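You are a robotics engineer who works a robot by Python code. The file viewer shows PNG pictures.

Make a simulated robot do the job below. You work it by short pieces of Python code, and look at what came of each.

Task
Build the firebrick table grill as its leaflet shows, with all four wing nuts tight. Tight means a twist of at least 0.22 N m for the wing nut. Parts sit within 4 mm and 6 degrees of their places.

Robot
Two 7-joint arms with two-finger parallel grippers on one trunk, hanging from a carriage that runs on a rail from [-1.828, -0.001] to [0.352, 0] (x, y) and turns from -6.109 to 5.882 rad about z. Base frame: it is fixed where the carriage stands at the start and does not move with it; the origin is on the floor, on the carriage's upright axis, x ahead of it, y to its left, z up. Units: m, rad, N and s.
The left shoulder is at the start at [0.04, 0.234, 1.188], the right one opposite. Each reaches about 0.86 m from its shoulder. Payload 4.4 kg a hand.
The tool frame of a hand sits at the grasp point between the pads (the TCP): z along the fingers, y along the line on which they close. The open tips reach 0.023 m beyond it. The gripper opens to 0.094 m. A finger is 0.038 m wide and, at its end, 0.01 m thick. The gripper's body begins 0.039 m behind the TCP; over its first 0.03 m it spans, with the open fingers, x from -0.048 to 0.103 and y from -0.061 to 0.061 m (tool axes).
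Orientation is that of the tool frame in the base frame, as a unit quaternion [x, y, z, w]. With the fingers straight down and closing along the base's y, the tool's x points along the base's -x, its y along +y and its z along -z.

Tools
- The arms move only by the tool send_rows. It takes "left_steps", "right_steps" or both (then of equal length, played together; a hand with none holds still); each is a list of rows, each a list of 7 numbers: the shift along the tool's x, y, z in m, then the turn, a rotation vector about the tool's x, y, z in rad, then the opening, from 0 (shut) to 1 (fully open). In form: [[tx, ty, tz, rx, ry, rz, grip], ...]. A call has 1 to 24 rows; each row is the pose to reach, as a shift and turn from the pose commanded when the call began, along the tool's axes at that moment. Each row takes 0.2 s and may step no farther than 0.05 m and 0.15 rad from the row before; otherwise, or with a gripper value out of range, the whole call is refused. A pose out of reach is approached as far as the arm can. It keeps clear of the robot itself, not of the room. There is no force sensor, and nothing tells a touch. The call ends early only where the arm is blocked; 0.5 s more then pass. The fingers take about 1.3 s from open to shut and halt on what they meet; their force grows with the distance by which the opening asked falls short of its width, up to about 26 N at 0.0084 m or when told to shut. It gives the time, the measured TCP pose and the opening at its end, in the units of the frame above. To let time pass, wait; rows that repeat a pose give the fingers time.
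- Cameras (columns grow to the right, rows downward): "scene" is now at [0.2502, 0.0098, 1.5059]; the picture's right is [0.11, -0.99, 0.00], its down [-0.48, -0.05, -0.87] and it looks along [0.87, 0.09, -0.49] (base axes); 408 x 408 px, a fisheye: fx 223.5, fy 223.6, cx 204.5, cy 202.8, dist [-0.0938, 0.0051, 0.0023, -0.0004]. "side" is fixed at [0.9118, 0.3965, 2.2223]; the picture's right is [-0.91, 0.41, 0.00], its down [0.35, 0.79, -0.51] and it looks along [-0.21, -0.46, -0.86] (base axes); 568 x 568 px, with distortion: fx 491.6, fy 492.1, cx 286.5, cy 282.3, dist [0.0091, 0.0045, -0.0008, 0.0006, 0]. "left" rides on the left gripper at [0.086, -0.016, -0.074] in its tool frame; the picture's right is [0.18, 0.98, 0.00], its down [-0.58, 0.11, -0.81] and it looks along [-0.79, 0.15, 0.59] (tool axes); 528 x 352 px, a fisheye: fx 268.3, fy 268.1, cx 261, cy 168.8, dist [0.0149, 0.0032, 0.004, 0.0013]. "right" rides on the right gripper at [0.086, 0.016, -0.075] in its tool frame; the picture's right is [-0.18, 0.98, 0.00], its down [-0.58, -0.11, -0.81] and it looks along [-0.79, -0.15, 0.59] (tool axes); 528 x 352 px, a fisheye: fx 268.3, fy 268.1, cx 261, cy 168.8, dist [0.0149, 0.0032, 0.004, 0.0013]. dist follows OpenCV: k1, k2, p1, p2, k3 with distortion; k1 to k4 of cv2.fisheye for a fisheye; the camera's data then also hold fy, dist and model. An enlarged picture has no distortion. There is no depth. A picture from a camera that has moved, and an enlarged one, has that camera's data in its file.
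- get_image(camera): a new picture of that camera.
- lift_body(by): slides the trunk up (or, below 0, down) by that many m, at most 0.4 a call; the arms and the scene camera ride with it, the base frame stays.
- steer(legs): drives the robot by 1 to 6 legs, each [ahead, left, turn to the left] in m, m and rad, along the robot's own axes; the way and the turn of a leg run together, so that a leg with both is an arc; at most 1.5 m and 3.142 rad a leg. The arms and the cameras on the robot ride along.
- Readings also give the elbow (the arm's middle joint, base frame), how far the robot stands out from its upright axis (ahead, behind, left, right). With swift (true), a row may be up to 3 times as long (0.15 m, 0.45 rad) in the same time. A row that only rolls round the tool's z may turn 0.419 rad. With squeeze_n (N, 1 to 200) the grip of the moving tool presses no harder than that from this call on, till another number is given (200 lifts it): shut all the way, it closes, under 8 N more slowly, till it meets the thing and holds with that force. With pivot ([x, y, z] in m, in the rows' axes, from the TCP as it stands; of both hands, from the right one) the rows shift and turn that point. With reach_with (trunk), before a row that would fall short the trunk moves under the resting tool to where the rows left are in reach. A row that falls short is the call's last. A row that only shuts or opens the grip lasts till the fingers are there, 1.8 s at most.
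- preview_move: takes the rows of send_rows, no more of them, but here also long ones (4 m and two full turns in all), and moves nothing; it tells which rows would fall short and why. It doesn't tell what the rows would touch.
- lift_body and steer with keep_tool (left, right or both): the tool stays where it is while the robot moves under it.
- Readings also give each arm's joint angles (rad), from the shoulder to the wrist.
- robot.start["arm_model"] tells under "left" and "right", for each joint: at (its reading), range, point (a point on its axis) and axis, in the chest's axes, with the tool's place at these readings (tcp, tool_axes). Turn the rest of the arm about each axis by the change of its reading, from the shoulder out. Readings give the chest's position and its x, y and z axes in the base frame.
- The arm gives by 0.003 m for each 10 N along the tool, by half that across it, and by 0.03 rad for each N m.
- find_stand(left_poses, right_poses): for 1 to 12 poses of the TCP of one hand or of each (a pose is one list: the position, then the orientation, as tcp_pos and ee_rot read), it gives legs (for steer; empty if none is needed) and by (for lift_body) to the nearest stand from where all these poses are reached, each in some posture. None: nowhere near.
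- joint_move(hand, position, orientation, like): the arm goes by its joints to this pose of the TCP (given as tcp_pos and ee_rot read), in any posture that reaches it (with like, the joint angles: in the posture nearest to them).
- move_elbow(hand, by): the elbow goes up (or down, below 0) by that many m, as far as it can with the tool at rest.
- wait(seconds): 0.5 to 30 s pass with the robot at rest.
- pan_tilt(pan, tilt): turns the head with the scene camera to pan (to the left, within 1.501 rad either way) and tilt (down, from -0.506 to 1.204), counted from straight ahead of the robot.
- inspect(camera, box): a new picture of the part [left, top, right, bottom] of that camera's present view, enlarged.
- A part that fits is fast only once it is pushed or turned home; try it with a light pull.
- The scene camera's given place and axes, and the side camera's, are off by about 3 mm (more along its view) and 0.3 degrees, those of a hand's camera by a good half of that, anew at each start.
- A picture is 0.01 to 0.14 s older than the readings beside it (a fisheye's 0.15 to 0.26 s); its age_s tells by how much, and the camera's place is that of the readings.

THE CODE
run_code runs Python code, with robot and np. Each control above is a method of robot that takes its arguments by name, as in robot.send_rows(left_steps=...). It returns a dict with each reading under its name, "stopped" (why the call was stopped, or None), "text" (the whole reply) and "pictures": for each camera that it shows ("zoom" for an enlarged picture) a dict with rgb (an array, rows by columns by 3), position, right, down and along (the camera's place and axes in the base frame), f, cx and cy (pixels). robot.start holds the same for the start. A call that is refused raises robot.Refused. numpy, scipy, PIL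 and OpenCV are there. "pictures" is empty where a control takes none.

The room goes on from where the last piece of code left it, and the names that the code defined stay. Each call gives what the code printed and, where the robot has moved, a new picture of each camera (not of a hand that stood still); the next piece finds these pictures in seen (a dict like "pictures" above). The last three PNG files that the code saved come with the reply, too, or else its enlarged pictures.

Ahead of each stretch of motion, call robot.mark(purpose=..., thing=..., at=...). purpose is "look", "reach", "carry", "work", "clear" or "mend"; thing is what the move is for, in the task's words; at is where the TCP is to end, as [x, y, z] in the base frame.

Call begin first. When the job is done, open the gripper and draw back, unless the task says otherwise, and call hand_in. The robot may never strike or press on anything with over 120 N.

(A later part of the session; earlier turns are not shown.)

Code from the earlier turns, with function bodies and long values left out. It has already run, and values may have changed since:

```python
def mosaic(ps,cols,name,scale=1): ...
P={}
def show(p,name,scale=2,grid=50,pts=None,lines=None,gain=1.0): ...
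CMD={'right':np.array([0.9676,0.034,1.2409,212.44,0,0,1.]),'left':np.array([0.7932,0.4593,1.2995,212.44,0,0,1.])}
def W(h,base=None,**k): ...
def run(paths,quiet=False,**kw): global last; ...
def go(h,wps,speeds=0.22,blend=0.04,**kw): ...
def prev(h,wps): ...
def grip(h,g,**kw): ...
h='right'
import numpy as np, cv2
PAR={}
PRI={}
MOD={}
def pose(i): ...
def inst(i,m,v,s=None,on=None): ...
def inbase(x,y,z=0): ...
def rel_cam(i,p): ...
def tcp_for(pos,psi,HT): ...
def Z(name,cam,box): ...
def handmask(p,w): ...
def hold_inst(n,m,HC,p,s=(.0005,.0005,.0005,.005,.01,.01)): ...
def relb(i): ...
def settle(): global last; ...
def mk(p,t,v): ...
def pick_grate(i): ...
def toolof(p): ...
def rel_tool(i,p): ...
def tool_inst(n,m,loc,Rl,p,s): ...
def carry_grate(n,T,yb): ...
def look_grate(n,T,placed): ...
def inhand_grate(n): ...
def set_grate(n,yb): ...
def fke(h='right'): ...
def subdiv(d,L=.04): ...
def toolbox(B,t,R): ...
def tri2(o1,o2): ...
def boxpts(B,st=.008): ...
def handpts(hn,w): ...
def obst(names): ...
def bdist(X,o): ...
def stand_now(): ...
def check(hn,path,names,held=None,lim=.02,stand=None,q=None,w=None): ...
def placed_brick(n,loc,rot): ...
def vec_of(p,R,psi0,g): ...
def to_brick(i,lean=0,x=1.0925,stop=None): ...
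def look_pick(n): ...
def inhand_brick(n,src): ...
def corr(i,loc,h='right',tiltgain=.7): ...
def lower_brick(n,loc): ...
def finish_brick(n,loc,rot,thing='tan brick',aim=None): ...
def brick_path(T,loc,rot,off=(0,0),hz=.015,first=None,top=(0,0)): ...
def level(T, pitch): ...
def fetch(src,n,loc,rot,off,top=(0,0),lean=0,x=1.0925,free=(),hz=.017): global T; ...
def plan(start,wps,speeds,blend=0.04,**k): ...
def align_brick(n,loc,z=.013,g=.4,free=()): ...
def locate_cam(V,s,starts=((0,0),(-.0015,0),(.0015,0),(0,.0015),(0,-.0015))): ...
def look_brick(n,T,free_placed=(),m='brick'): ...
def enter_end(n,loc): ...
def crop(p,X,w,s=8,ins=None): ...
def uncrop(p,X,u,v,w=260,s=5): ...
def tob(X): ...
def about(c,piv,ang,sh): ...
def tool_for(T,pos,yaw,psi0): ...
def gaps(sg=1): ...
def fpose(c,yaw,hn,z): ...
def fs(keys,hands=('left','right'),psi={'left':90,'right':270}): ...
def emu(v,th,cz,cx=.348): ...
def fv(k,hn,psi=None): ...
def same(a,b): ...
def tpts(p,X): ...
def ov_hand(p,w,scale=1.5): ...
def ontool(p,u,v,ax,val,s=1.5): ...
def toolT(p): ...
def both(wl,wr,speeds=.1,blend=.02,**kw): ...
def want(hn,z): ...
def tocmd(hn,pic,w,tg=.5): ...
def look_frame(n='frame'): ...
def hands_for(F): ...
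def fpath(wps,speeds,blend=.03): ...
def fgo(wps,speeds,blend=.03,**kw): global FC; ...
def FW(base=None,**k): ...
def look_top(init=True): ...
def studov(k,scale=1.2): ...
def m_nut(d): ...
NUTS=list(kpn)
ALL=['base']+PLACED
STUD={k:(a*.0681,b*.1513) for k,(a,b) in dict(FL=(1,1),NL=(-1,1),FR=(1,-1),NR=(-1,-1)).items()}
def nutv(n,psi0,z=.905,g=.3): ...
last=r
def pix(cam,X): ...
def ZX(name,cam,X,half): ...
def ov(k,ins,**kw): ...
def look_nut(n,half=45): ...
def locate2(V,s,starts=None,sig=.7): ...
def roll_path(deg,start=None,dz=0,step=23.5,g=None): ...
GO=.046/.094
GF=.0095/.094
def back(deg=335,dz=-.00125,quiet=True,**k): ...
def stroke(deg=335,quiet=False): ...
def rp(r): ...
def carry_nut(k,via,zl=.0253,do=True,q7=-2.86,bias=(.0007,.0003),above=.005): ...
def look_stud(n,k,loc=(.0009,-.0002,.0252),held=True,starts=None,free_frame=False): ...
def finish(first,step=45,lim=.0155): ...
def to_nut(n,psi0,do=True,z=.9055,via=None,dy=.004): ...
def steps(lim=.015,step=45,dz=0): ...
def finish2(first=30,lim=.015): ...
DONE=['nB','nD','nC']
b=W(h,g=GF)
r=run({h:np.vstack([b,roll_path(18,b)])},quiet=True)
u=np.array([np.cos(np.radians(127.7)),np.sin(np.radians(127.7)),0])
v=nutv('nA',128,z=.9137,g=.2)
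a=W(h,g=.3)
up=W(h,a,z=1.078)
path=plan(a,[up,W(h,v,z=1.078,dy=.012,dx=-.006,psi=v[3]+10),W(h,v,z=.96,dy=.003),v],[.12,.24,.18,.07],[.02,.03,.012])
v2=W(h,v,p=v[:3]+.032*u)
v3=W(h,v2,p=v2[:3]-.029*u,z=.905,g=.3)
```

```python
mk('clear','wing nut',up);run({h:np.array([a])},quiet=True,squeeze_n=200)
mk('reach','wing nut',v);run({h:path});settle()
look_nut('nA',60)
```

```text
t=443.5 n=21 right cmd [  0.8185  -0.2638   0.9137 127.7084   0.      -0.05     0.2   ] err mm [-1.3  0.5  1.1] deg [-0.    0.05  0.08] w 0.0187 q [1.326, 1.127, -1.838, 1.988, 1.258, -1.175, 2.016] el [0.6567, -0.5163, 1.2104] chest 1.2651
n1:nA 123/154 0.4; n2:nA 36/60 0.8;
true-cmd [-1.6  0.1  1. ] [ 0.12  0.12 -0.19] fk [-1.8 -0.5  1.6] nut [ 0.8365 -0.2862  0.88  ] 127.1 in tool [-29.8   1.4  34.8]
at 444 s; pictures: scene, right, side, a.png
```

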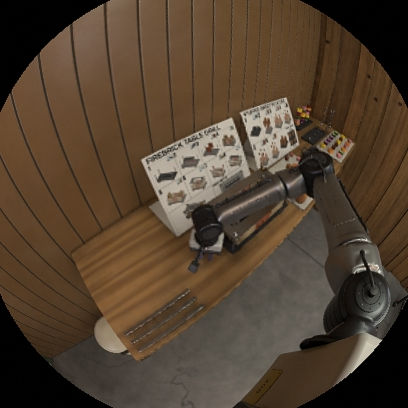

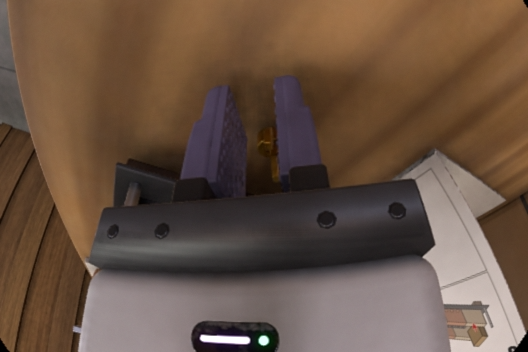

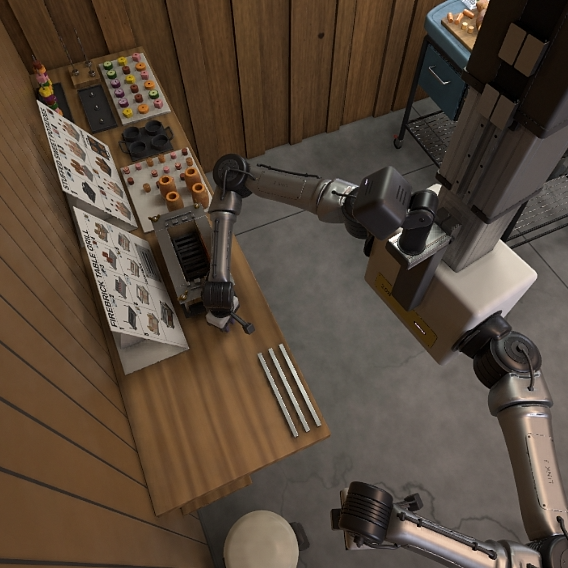

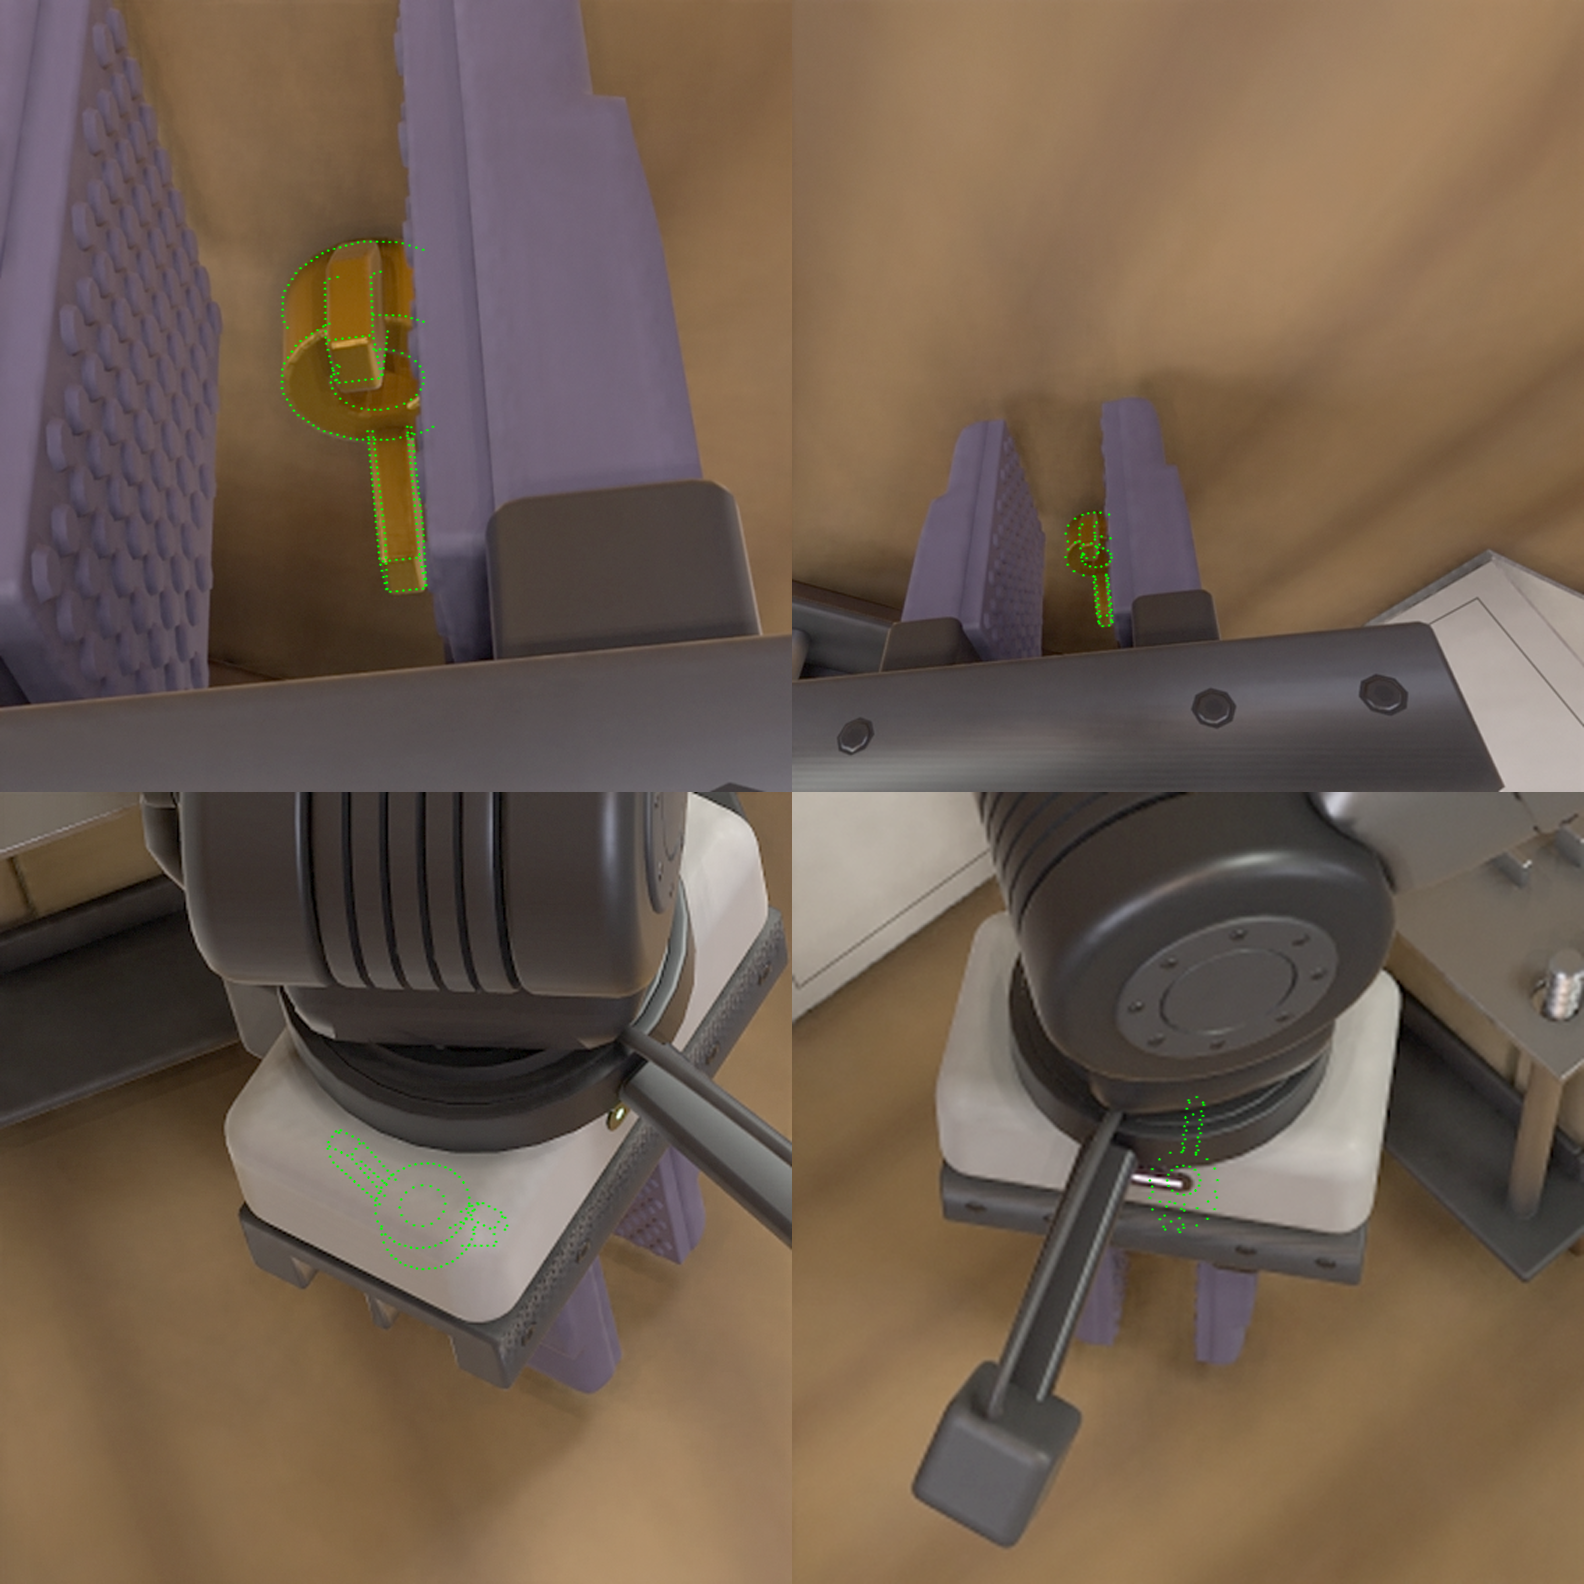

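```python
r=grip(h,0)
if r['right_width']>.0005 or True:
    v2=W(h,p=CMD[h][:3]+.034*u);mk('carry','wing nut',v2);go(h,[v2],.06)
    v3=W(h,v2,p=v2[:3]-.0304*u,z=.9043,g=.3);mk('reach','wing nut',v3)
    grip(h,.3,quiet=True)
    t,R=pose('nA');PAR['p_nA'][:2]+=.034*u[:2]-.0014*np.array([u[1],-u[0]]);PRI['p_nA']=(PAR['p_nA'].copy(),np.array([.003,.003,1e-5,.1,1e-5,1e-5]))
    look_nut('nA',60)
```

```text
t=444.9 n=1 right cmd [  0.8185  -0.2638   0.9137 127.7084   0.      -0.05     0.    ] err mm [-1.4  0.3  1. ] deg [-0.    0.05  0.08] w 0.0027 q [1.326, 1.127, -1.838, 1.988, 1.258, -1.175, 2.016] el [0.6567, -0.5163, 1.2104] chest 1.2651
t=446.2 n=4 right cmd [  0.7977  -0.2369   0.9137 127.7084   0.      -0.05     0.    ] err mm [-0.7 -1.1  1.3] deg [ 0.21 -0.05  0.08] w 0.0027 q [1.307, 1.096, -1.831, 2.058, 1.213, -1.199, 2.122] el [0.6637, -0.5095, 1.2041] chest 1.2651
n1:nA 150/174 0.4; n2:nA 48/68 0.7;
true-cmd [-1.4  0.2  0.9] [ 0.11  0.08 -0.21] fk [-0.6 -2.4  2.1] nut [ 0.8143 -0.2599  0.88  ] 127.3 in tool [-29.3  -0.2  34.7]
at 447 s; pictures: scene, right, side, a.png
```

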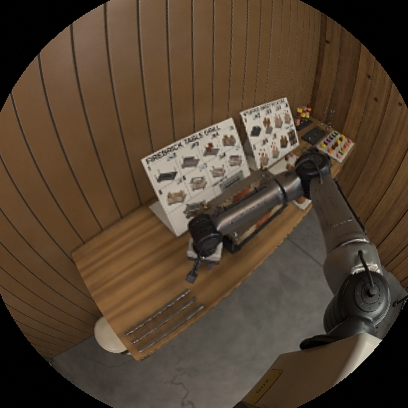

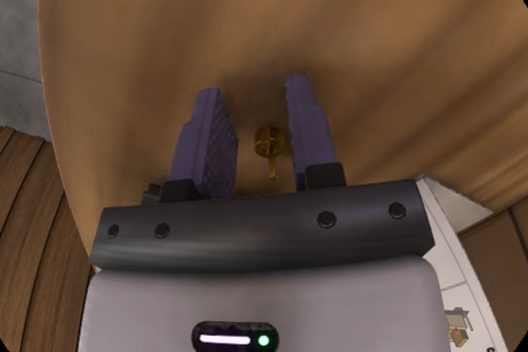

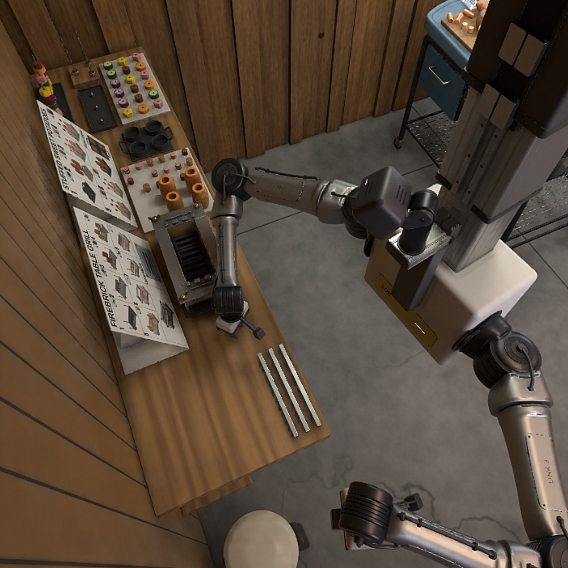

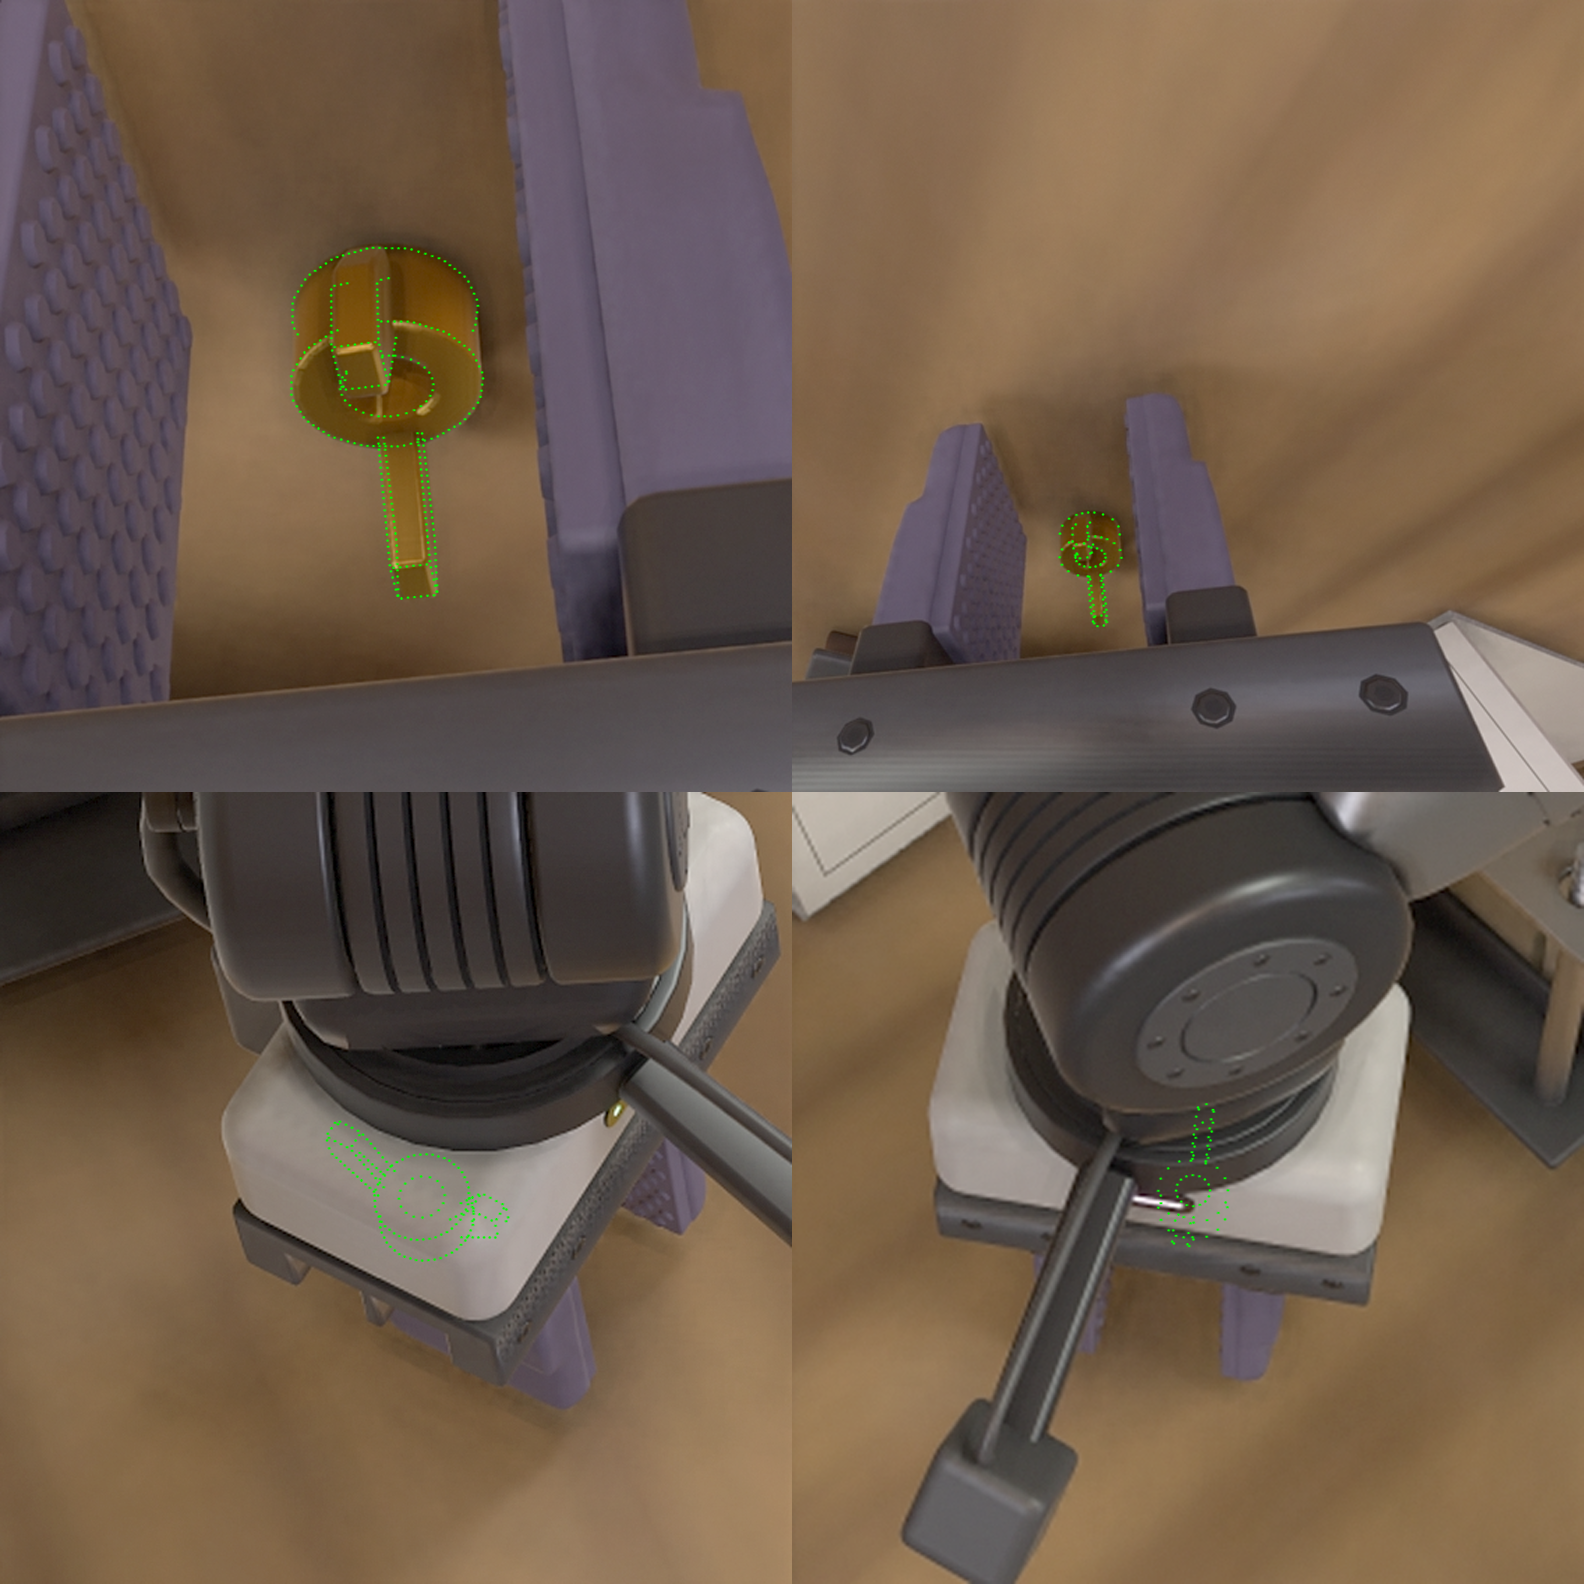

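```python
import inspect as _i
look_nut('nA',60)
print(MOD['nut'](PAR['d_nut'])['B'] if 'd_nut' in PAR else None)
```

```text
n1:nA 151/175 0.4; n2:nA 49/67 0.8;
true-cmd [-1.4  0.2  0.9] [ 0.11  0.08 -0.22] fk [-0.6 -2.4  2.1] nut [ 0.8144 -0.2599  0.88  ] 127.5 in tool [-29.4  -0.2  34.7]
[[[np.float64(-0.0060166624941533665), np.float64(-0.0060166624941533665), 0], [np.float64(0.0060166624941533665), np.float64(0.0060166624941533665), np.float64(0.00871335071343922)]], [[np.float64(-0.003266188211111828), np.float64(-0.007735708921054329), 0], [np.float64(0.003266188211111828), np.float64(0.007735708921054329), np.float64(0.00871335071343922)]], [[np.float64(-0.007735708921054329), np.float64(-0.003266188211111828), 0], [np.float64(0.007735708921054329), np.float64(0.003266188211111828), np.float64(0.00871335071343922)]], [[np.float64(-0.017639996479485793), np.float64(-0.0015547795782334156), np.float64(0.013365945036922379)], [np.float64(-0.01308671741305838), np.float64(0.0015547795782334156), np.float64(0.01957702973535459)]], [[np.float64(0.01308671741305838), np.float64(-0.0015547795782334156), np.float64(0.013365945036922379)], [np.float64(0.017639996479485793), np.float64(0.0015547795782334156), np.float64(0.01957702973535459)]]]
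at 447 s; pictures: a.png
```

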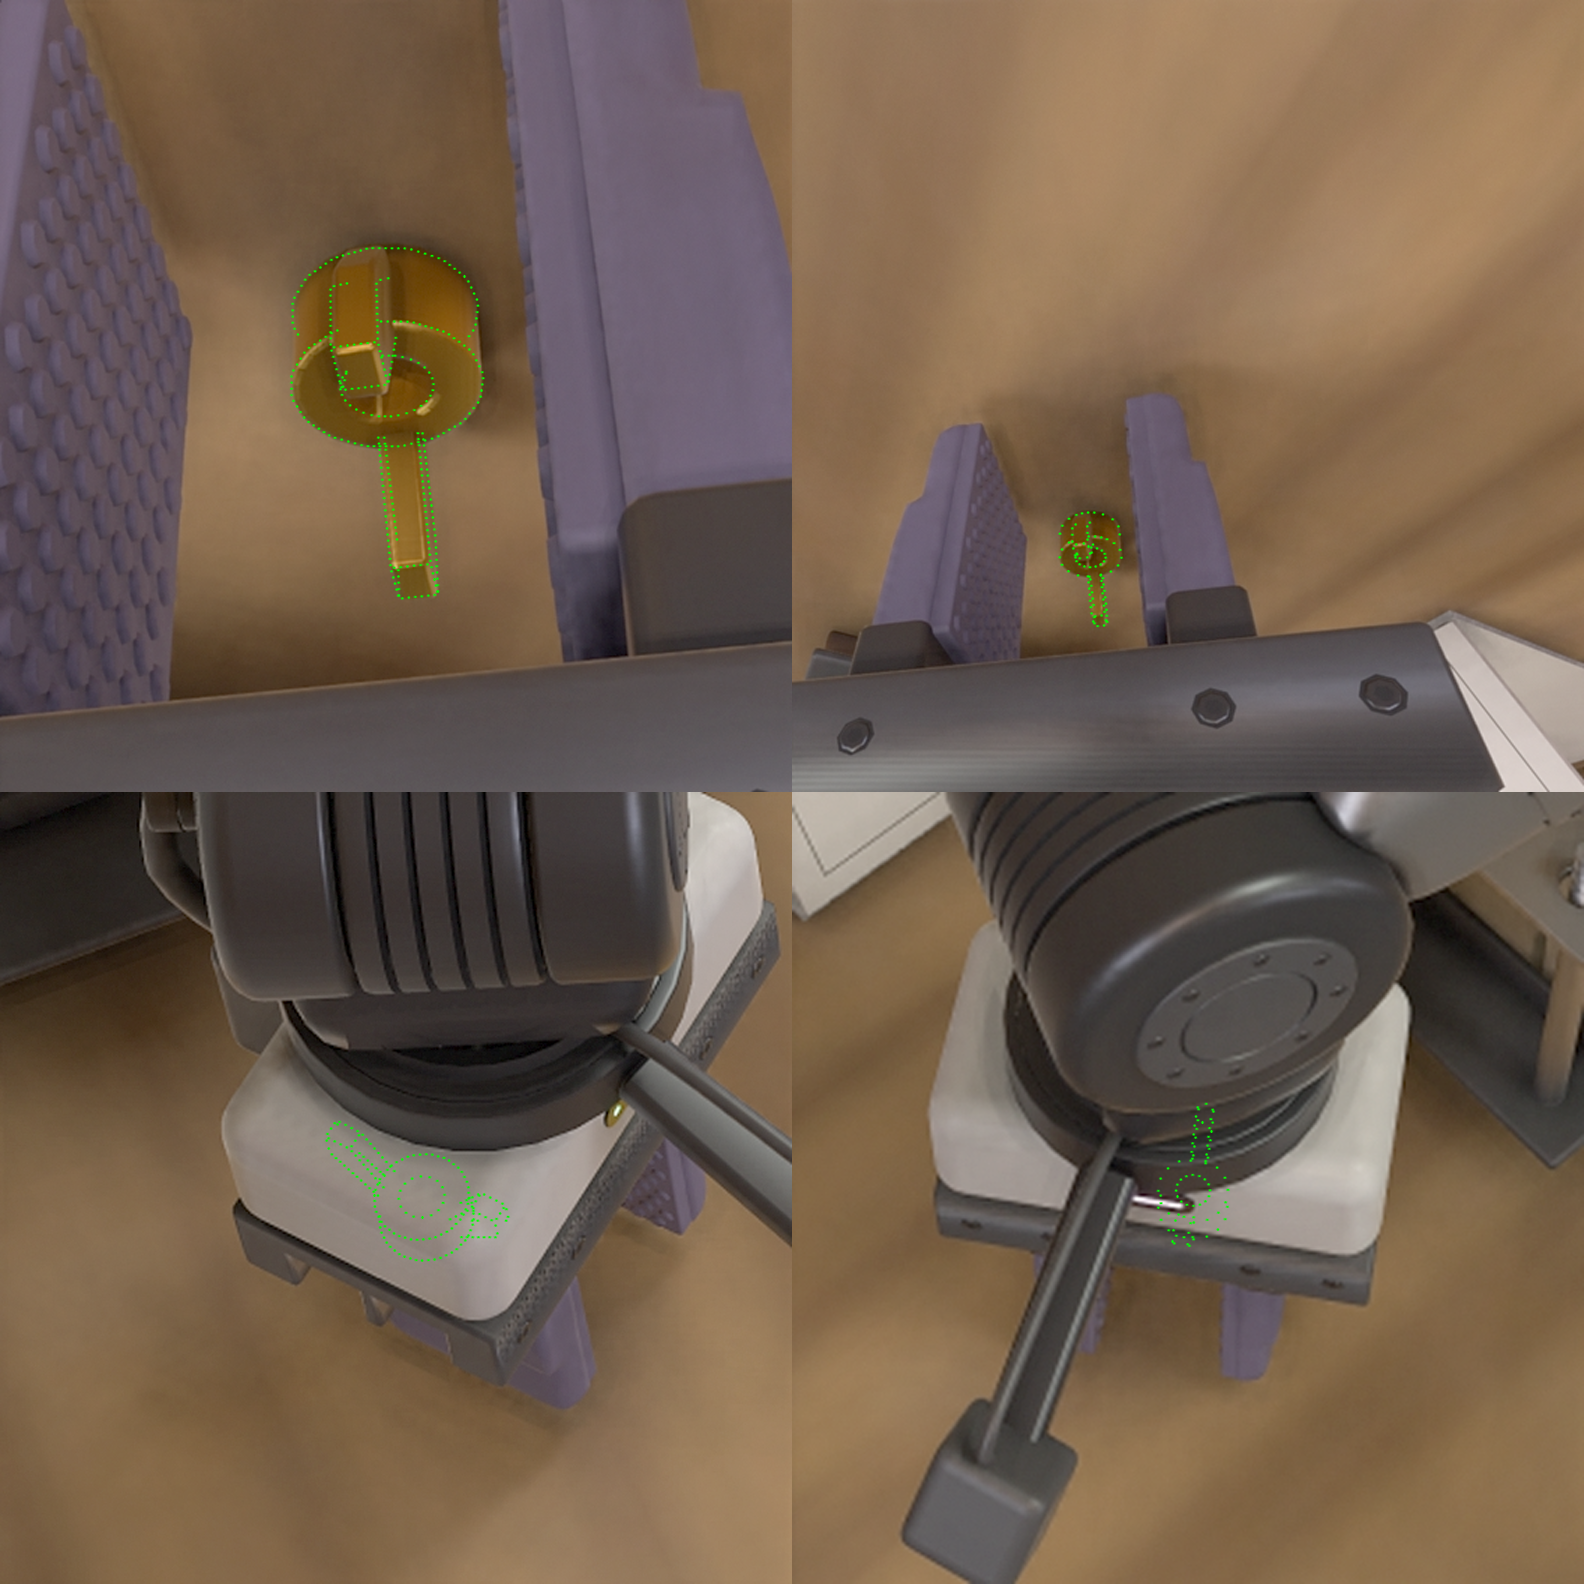

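```python
v3=W(h,v3,z=.9046,g=.3)
path=plan(CMD[h],[v3],.05,.01)
check(h,path,ALL+DONE,lim=.025)
mk('reach','wing nut',v3)
run({h:path});settle();look_nut('nA',45)
```

```text
ikerr 0.000 q [ 1.3   1.11 -1.83  1.97  1.24 -1.16  2.03] n 4 ['body-FR 11@3', 'fing-table 2@3']
t=448.3 n=4 right cmd [  0.8163  -0.2609   0.9046 127.7084   0.      -0.05     0.3   ] err mm [-0.9 -1.5 -0.7] deg [ 0.1  -0.    0.08] w 0.0287 q [1.293, 1.119, -1.826, 1.976, 1.239, -1.162, 2.019] el [0.659, -0.5151, 1.2039] chest 1.2651
n1:nA 250/313 0.5; n2:nA 50/73 0.6;
true-cmd [-0.2 -1.1 -0.1] [ 0.15  0.05 -0.3 ] fk [-0.8 -2.3  0.6] nut [ 0.8159 -0.2615  0.88  ] 127.4 in tool [ 0.6  0.1 24.6]
at 449 s; pictures: scene, right, side, a.png
```

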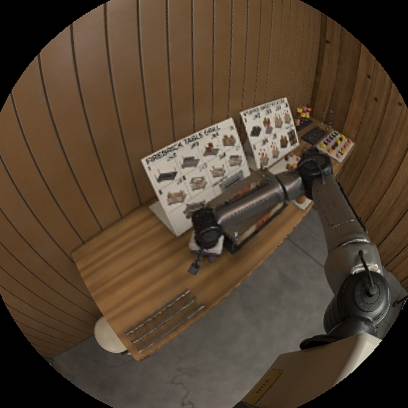

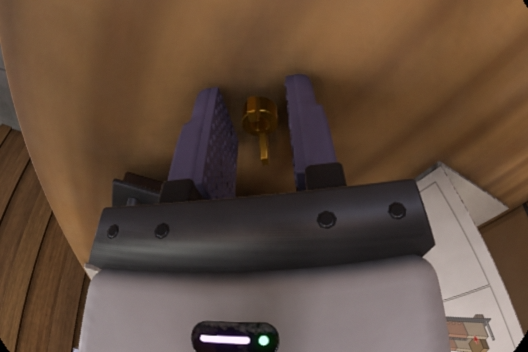

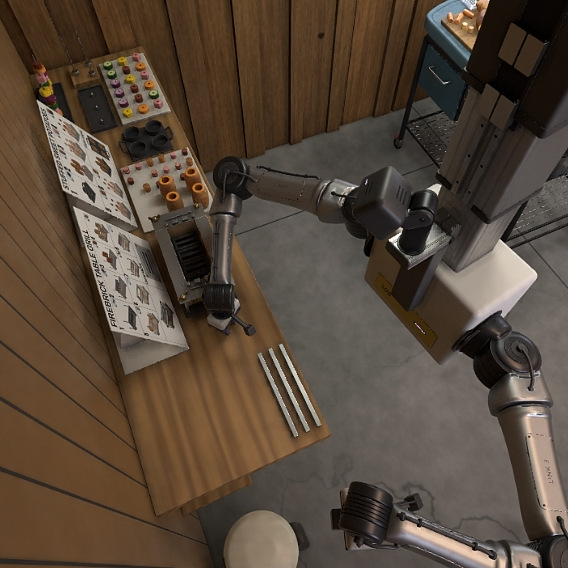

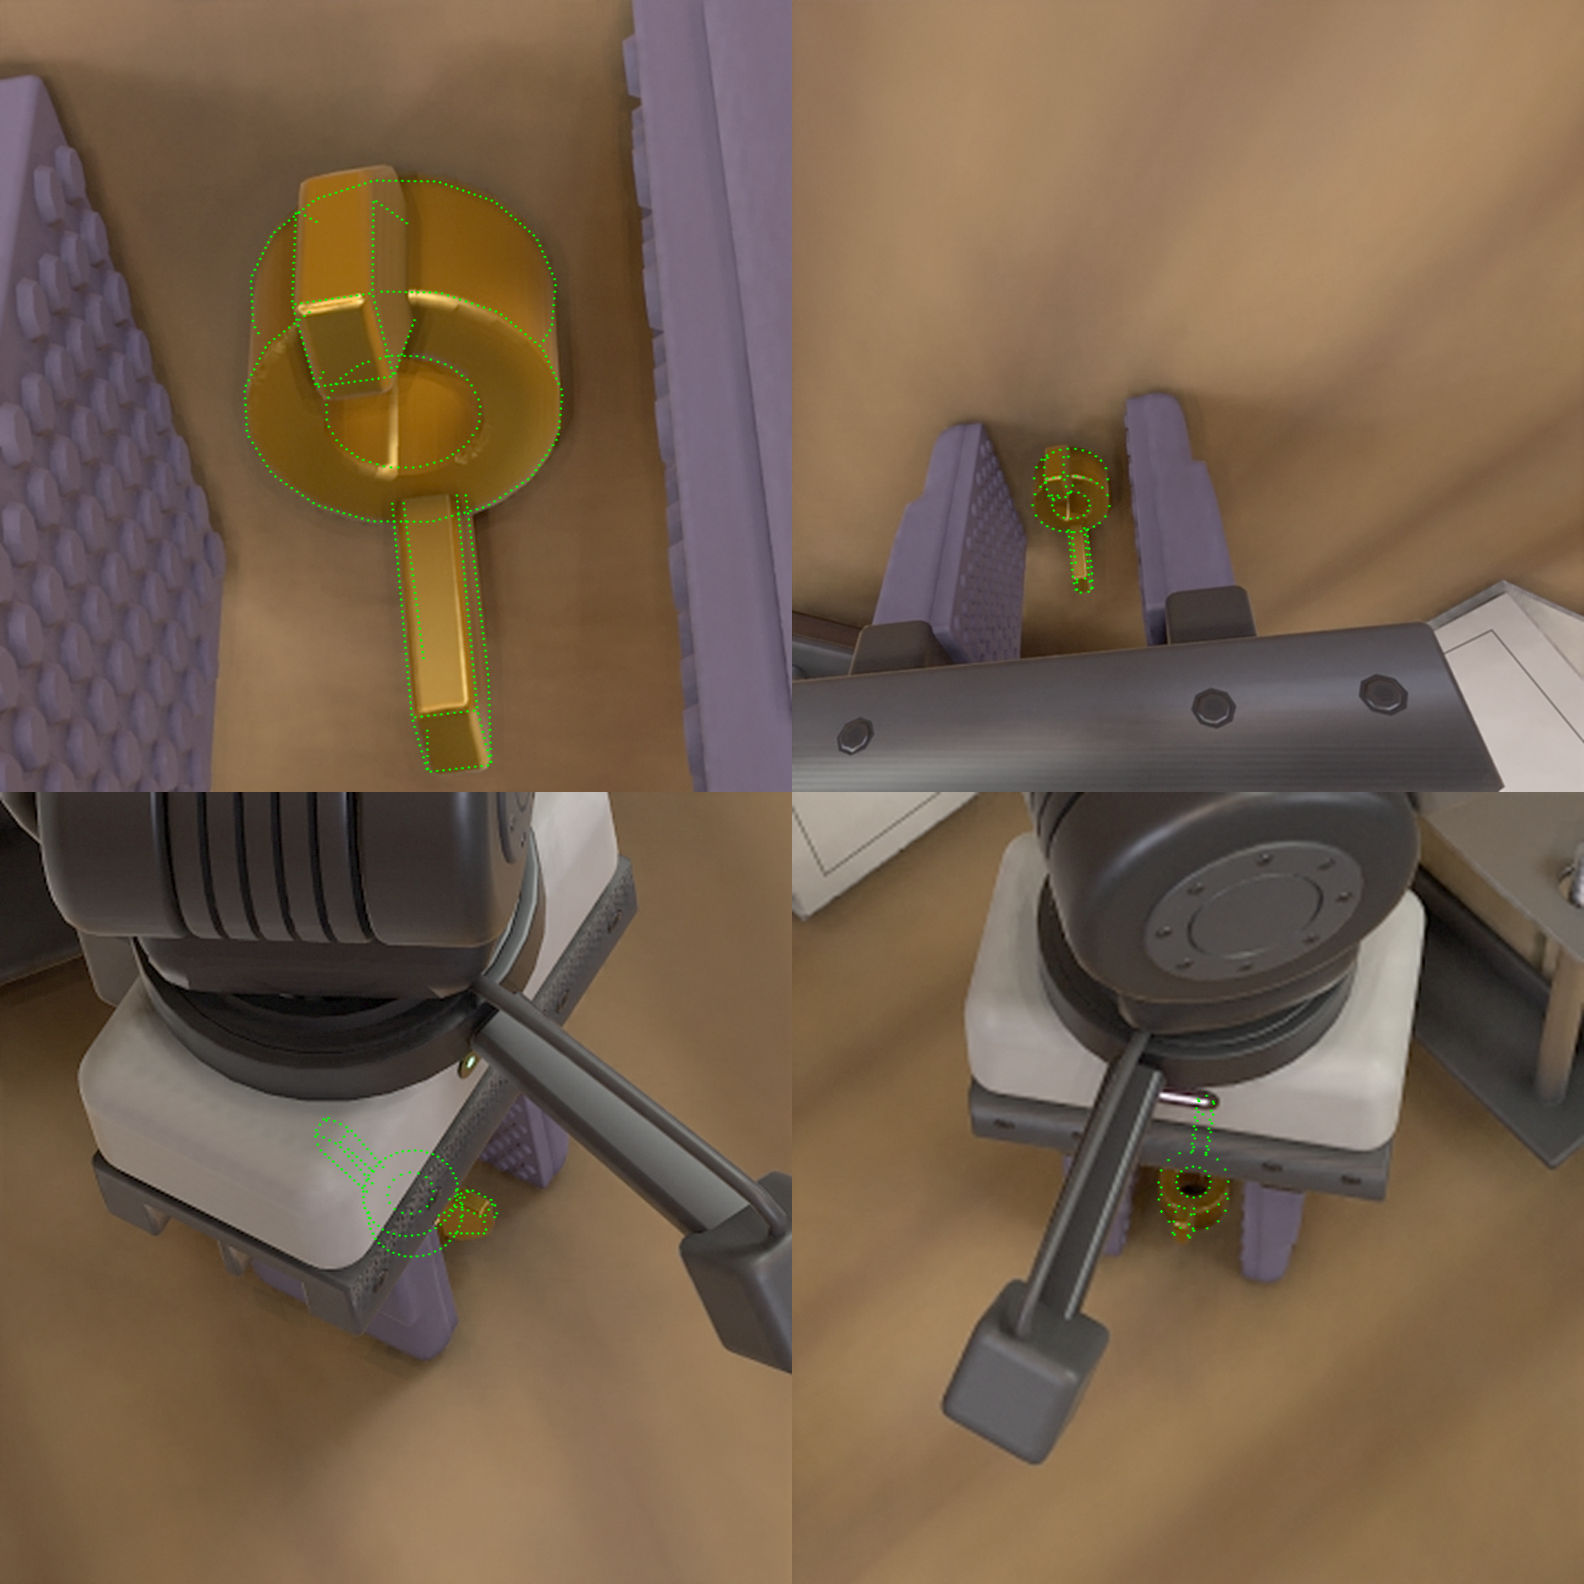

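```python
if 'nA' in NUTS: NUTS.remove('nA')
x_,y_=CMD[h][:2]
via=[((x_-.002,y_+.012,1.0),0),((x_-.015,y_-.005,1.075),.6)]
path=carry_nut('NL',via=via,zl=.0246,q7=-0.55,do=False)
print(np.round(path,3))
```

```text
ikerr 0.000 q [ 1.55  1.47 -1.76  2.23  1.44 -1.41 -0.07] n 19 ['body-FR 12@0', 'fing-table 10@0', 'fing-base 6@18', 'fing-FR 18@18']
ikerr 0.000 q [ 1.56  1.47 -1.76  2.23  1.44 -1.41 -0.55] n 22 ['body-FR 12@0', 'fing-table 10@0', 'fing-base 7@21', 'fing-FR 17@21']
22 [  0.7688  -0.338    1.0407 265.061    0.03    -0.05     0.    ]
[[  0.816  -0.26    0.913 127.708   0.     -0.05    0.   ]
 [  0.816  -0.257   0.939 127.708   0.     -0.05    0.   ]
 [  0.815  -0.253   0.969 128.222   0.     -0.05    0.   ]
 [  0.813  -0.252   0.994 135.392   0.     -0.05    0.   ]
 [  0.812  -0.253   1.008 143.143   0.     -0.05    0.   ]
 [  0.811  -0.254   1.019 150.896   0.     -0.05    0.   ]
 [  0.809  -0.255   1.027 158.65    0.     -0.05    0.   ]
 [  0.808  -0.257   1.035 166.405   0.     -0.05    0.   ]
 [  0.807  -0.259   1.042 174.173   0.     -0.05    0.   ]
 [  0.805  -0.261   1.049 181.95    0.     -0.05    0.   ]
 [  0.804  -0.264   1.055 189.726   0.001  -0.05    0.   ]
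 [  0.802  -0.268   1.06  197.502   0.002  -0.05    0.   ]
 [  0.799  -0.272   1.065 205.278   0.004  -0.05    0.   ]
 [  0.796  -0.278   1.068 213.055   0.006  -0.05    0.   ]
 [  0.793  -0.285   1.071 220.831   0.008  -0.05    0.   ]
 [  0.789  -0.294   1.073 228.607   0.012  -0.05    0.   ]
 [  0.784  -0.305   1.072 236.383   0.016  -0.05    0.   ]
 [  0.778  -0.317   1.071 244.159   0.021  -0.05    0.   ]
 [  0.773  -0.328   1.07  251.928   0.026  -0.05    0.   ]
 [  0.769  -0.337   1.062 259.345   0.03   -0.05    0.   ]
 [  0.769  -0.338   1.049 263.193   0.03   -0.05    0.   ]
 [  0.769  -0.338   1.041 265.061   0.03   -0.05    0.   ]]
at 449 s; pictures: none, as the robot has not moved
```

```python
r=grip(h,0)
print(r['right_width'])
assert .012<r['right_width']<.019
path=carry_nut('NL',via=via,zl=.0246,q7=-0.55,do=True)
look_stud('nA','NL',loc=(.0006,-.0002,.0246))
```

```text
t=449.8 n=1 right cmd [  0.8163  -0.2609   0.9046 127.7084   0.      -0.05     0.    ] err mm [-1.1 -1.4 -0.8] deg [ 0.1  -0.    0.08] w 0.0157 q [1.293, 1.117, -1.826, 1.976, 1.239, -1.162, 2.021] el [0.659, -0.5151, 1.2039] chest 1.2651
0.0157
ikerr 0.000 q [ 1.55  1.47 -1.76  2.23  1.44 -1.41 -0.07] n 19 ['body-FR 12@0', 'fing-table 10@0', 'fing-base 6@18', 'fing-FR 18@18']
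ikerr 0.000 q [ 1.56  1.47 -1.76  2.23  1.44 -1.41 -0.55] n 22 ['body-FR 12@0', 'fing-table 10@0', 'fing-base 7@21', 'fing-FR 17@21']
22 [  0.7688  -0.338    1.0407 265.061    0.03    -0.05     0.    ]
t=454.7 n=22 right cmd [  0.7688  -0.338    1.0407 265.061    0.03    -0.05     0.    ] err mm [-2.4 -0.3  0.8] deg [-0.11  0.13  0.16] w 0.0157 q [1.52, 1.477, -1.712, 2.232, 1.449, -1.422, -0.553] el [0.5515, -0.5792, 1.2554] chest 1.2618
[(472, [0.2, -2.1, -0.1]), (422, [0.8, -1.5, -1.2]), (358, [1.1, -0.9, -0.3])]
s1:nA 155/212 0.6;
true-cmd [-0.7 -1.3 -0.2] tilt [0.17 0.03] fk [-0.9 -1.7  0.2] nut in tool [ 0.5 -0.6 24.5] stud in tool [-1.7 -1.2 30.1]
nut-stud [-0.8 -2.1  5.6] tilt [-1.3 -1. ] yaw-hand -0.7
at 455 s; pictures: scene, right, side, a.png
```

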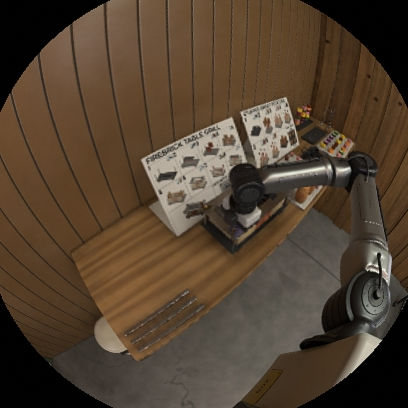

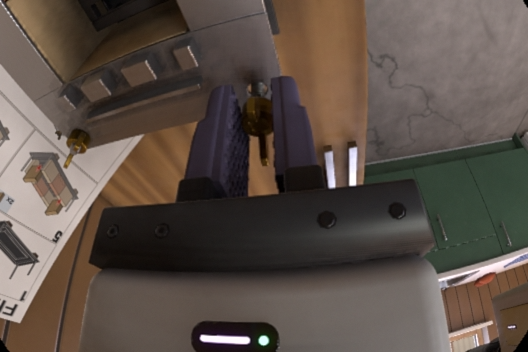

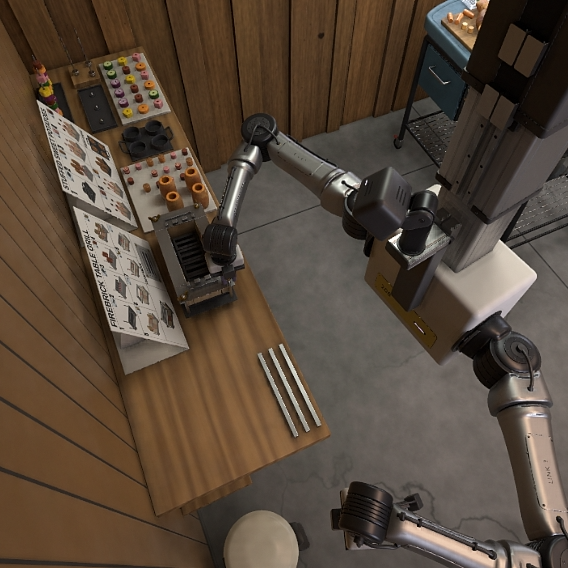

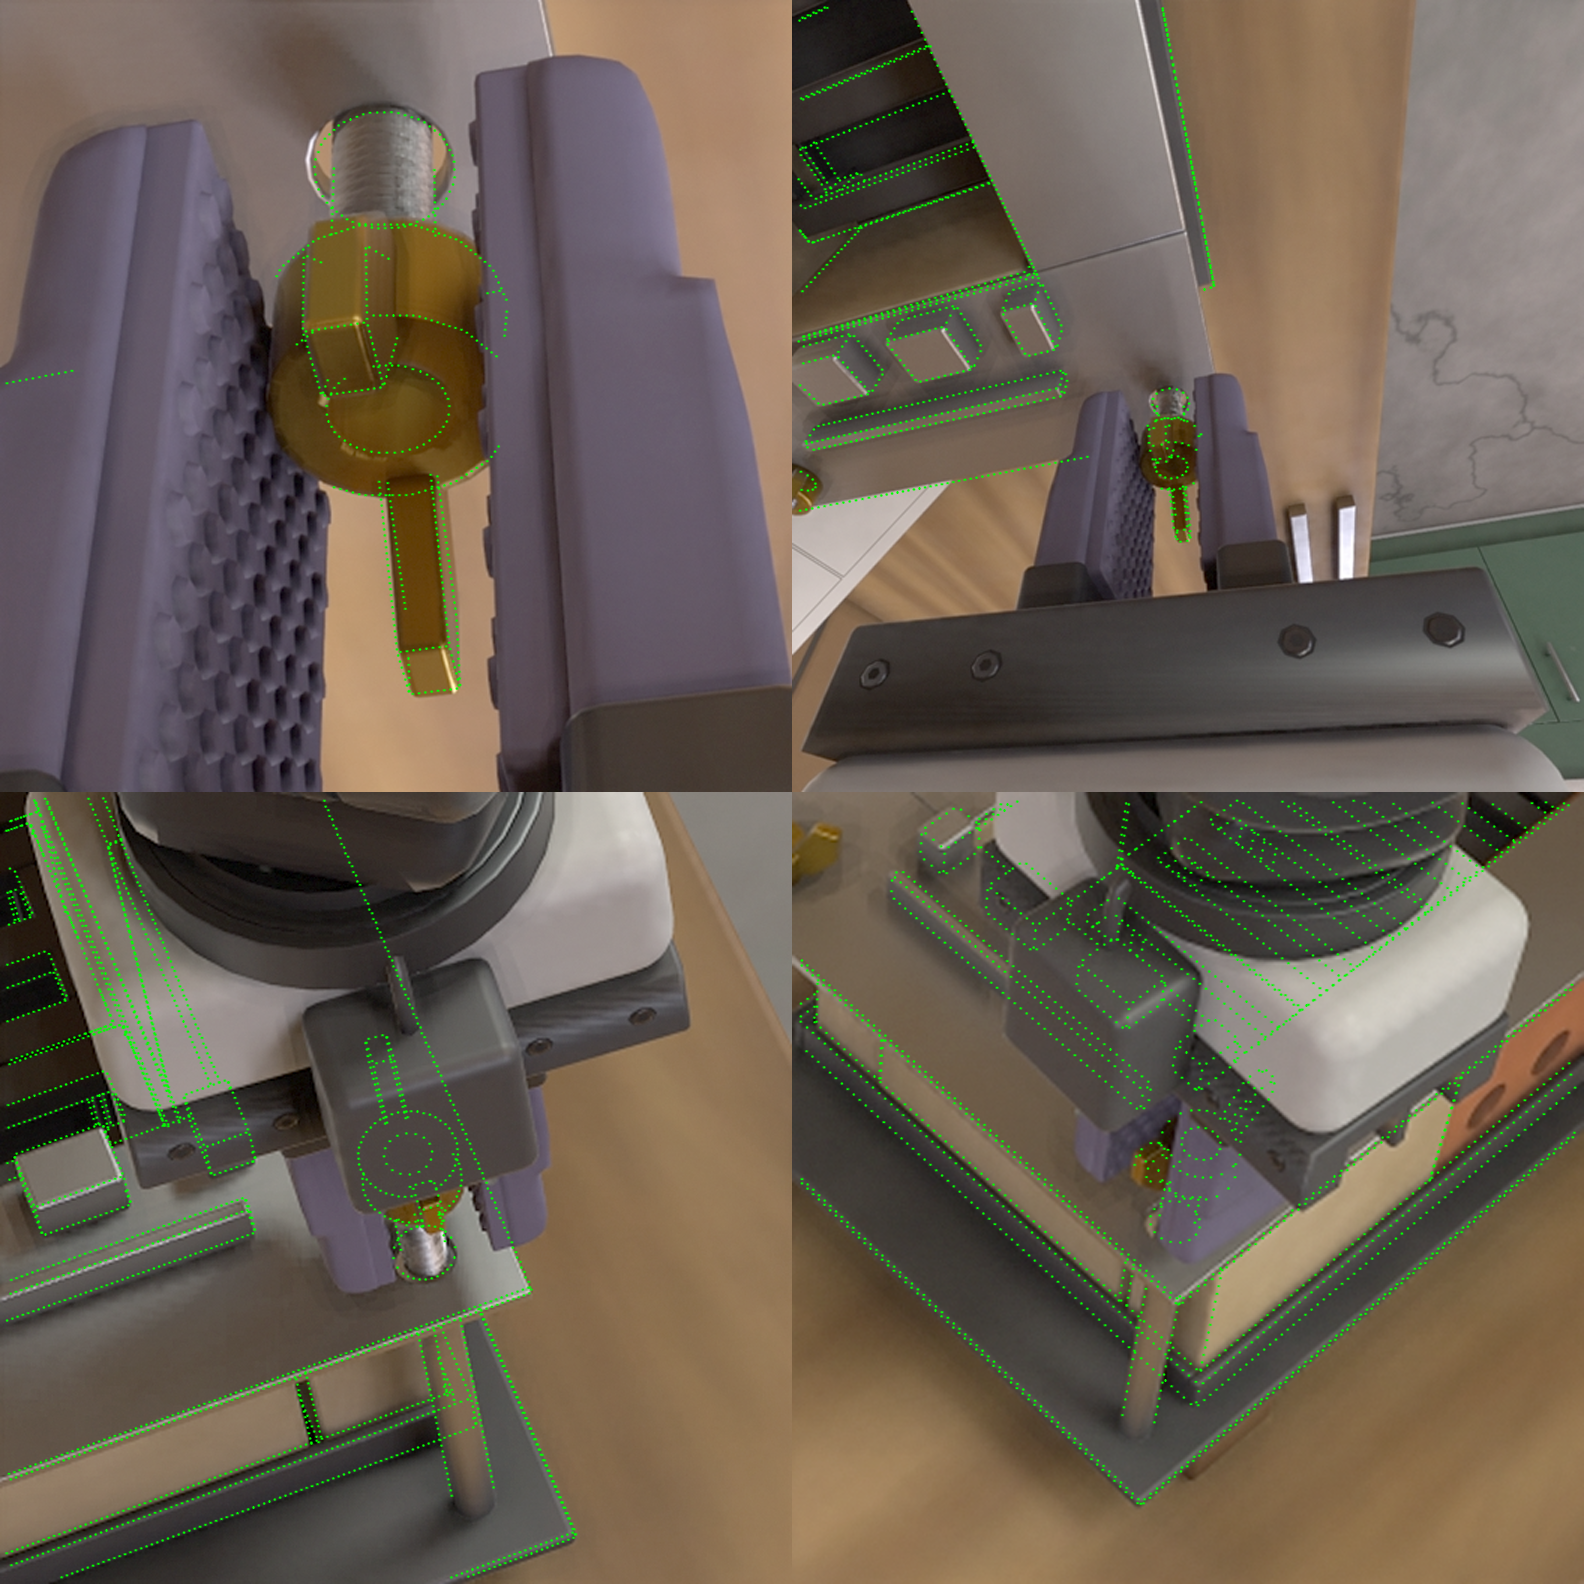

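```python
mosaic([ov('s0',['nA']+ALL),show(P['s0'],None,1,gain=1.3),ov('s3',ALL+DONE),ov('s4',ALL+['r1','r2','r3'])],2,'a.png')
```

```text
at 455 s; pictures: a.png
```

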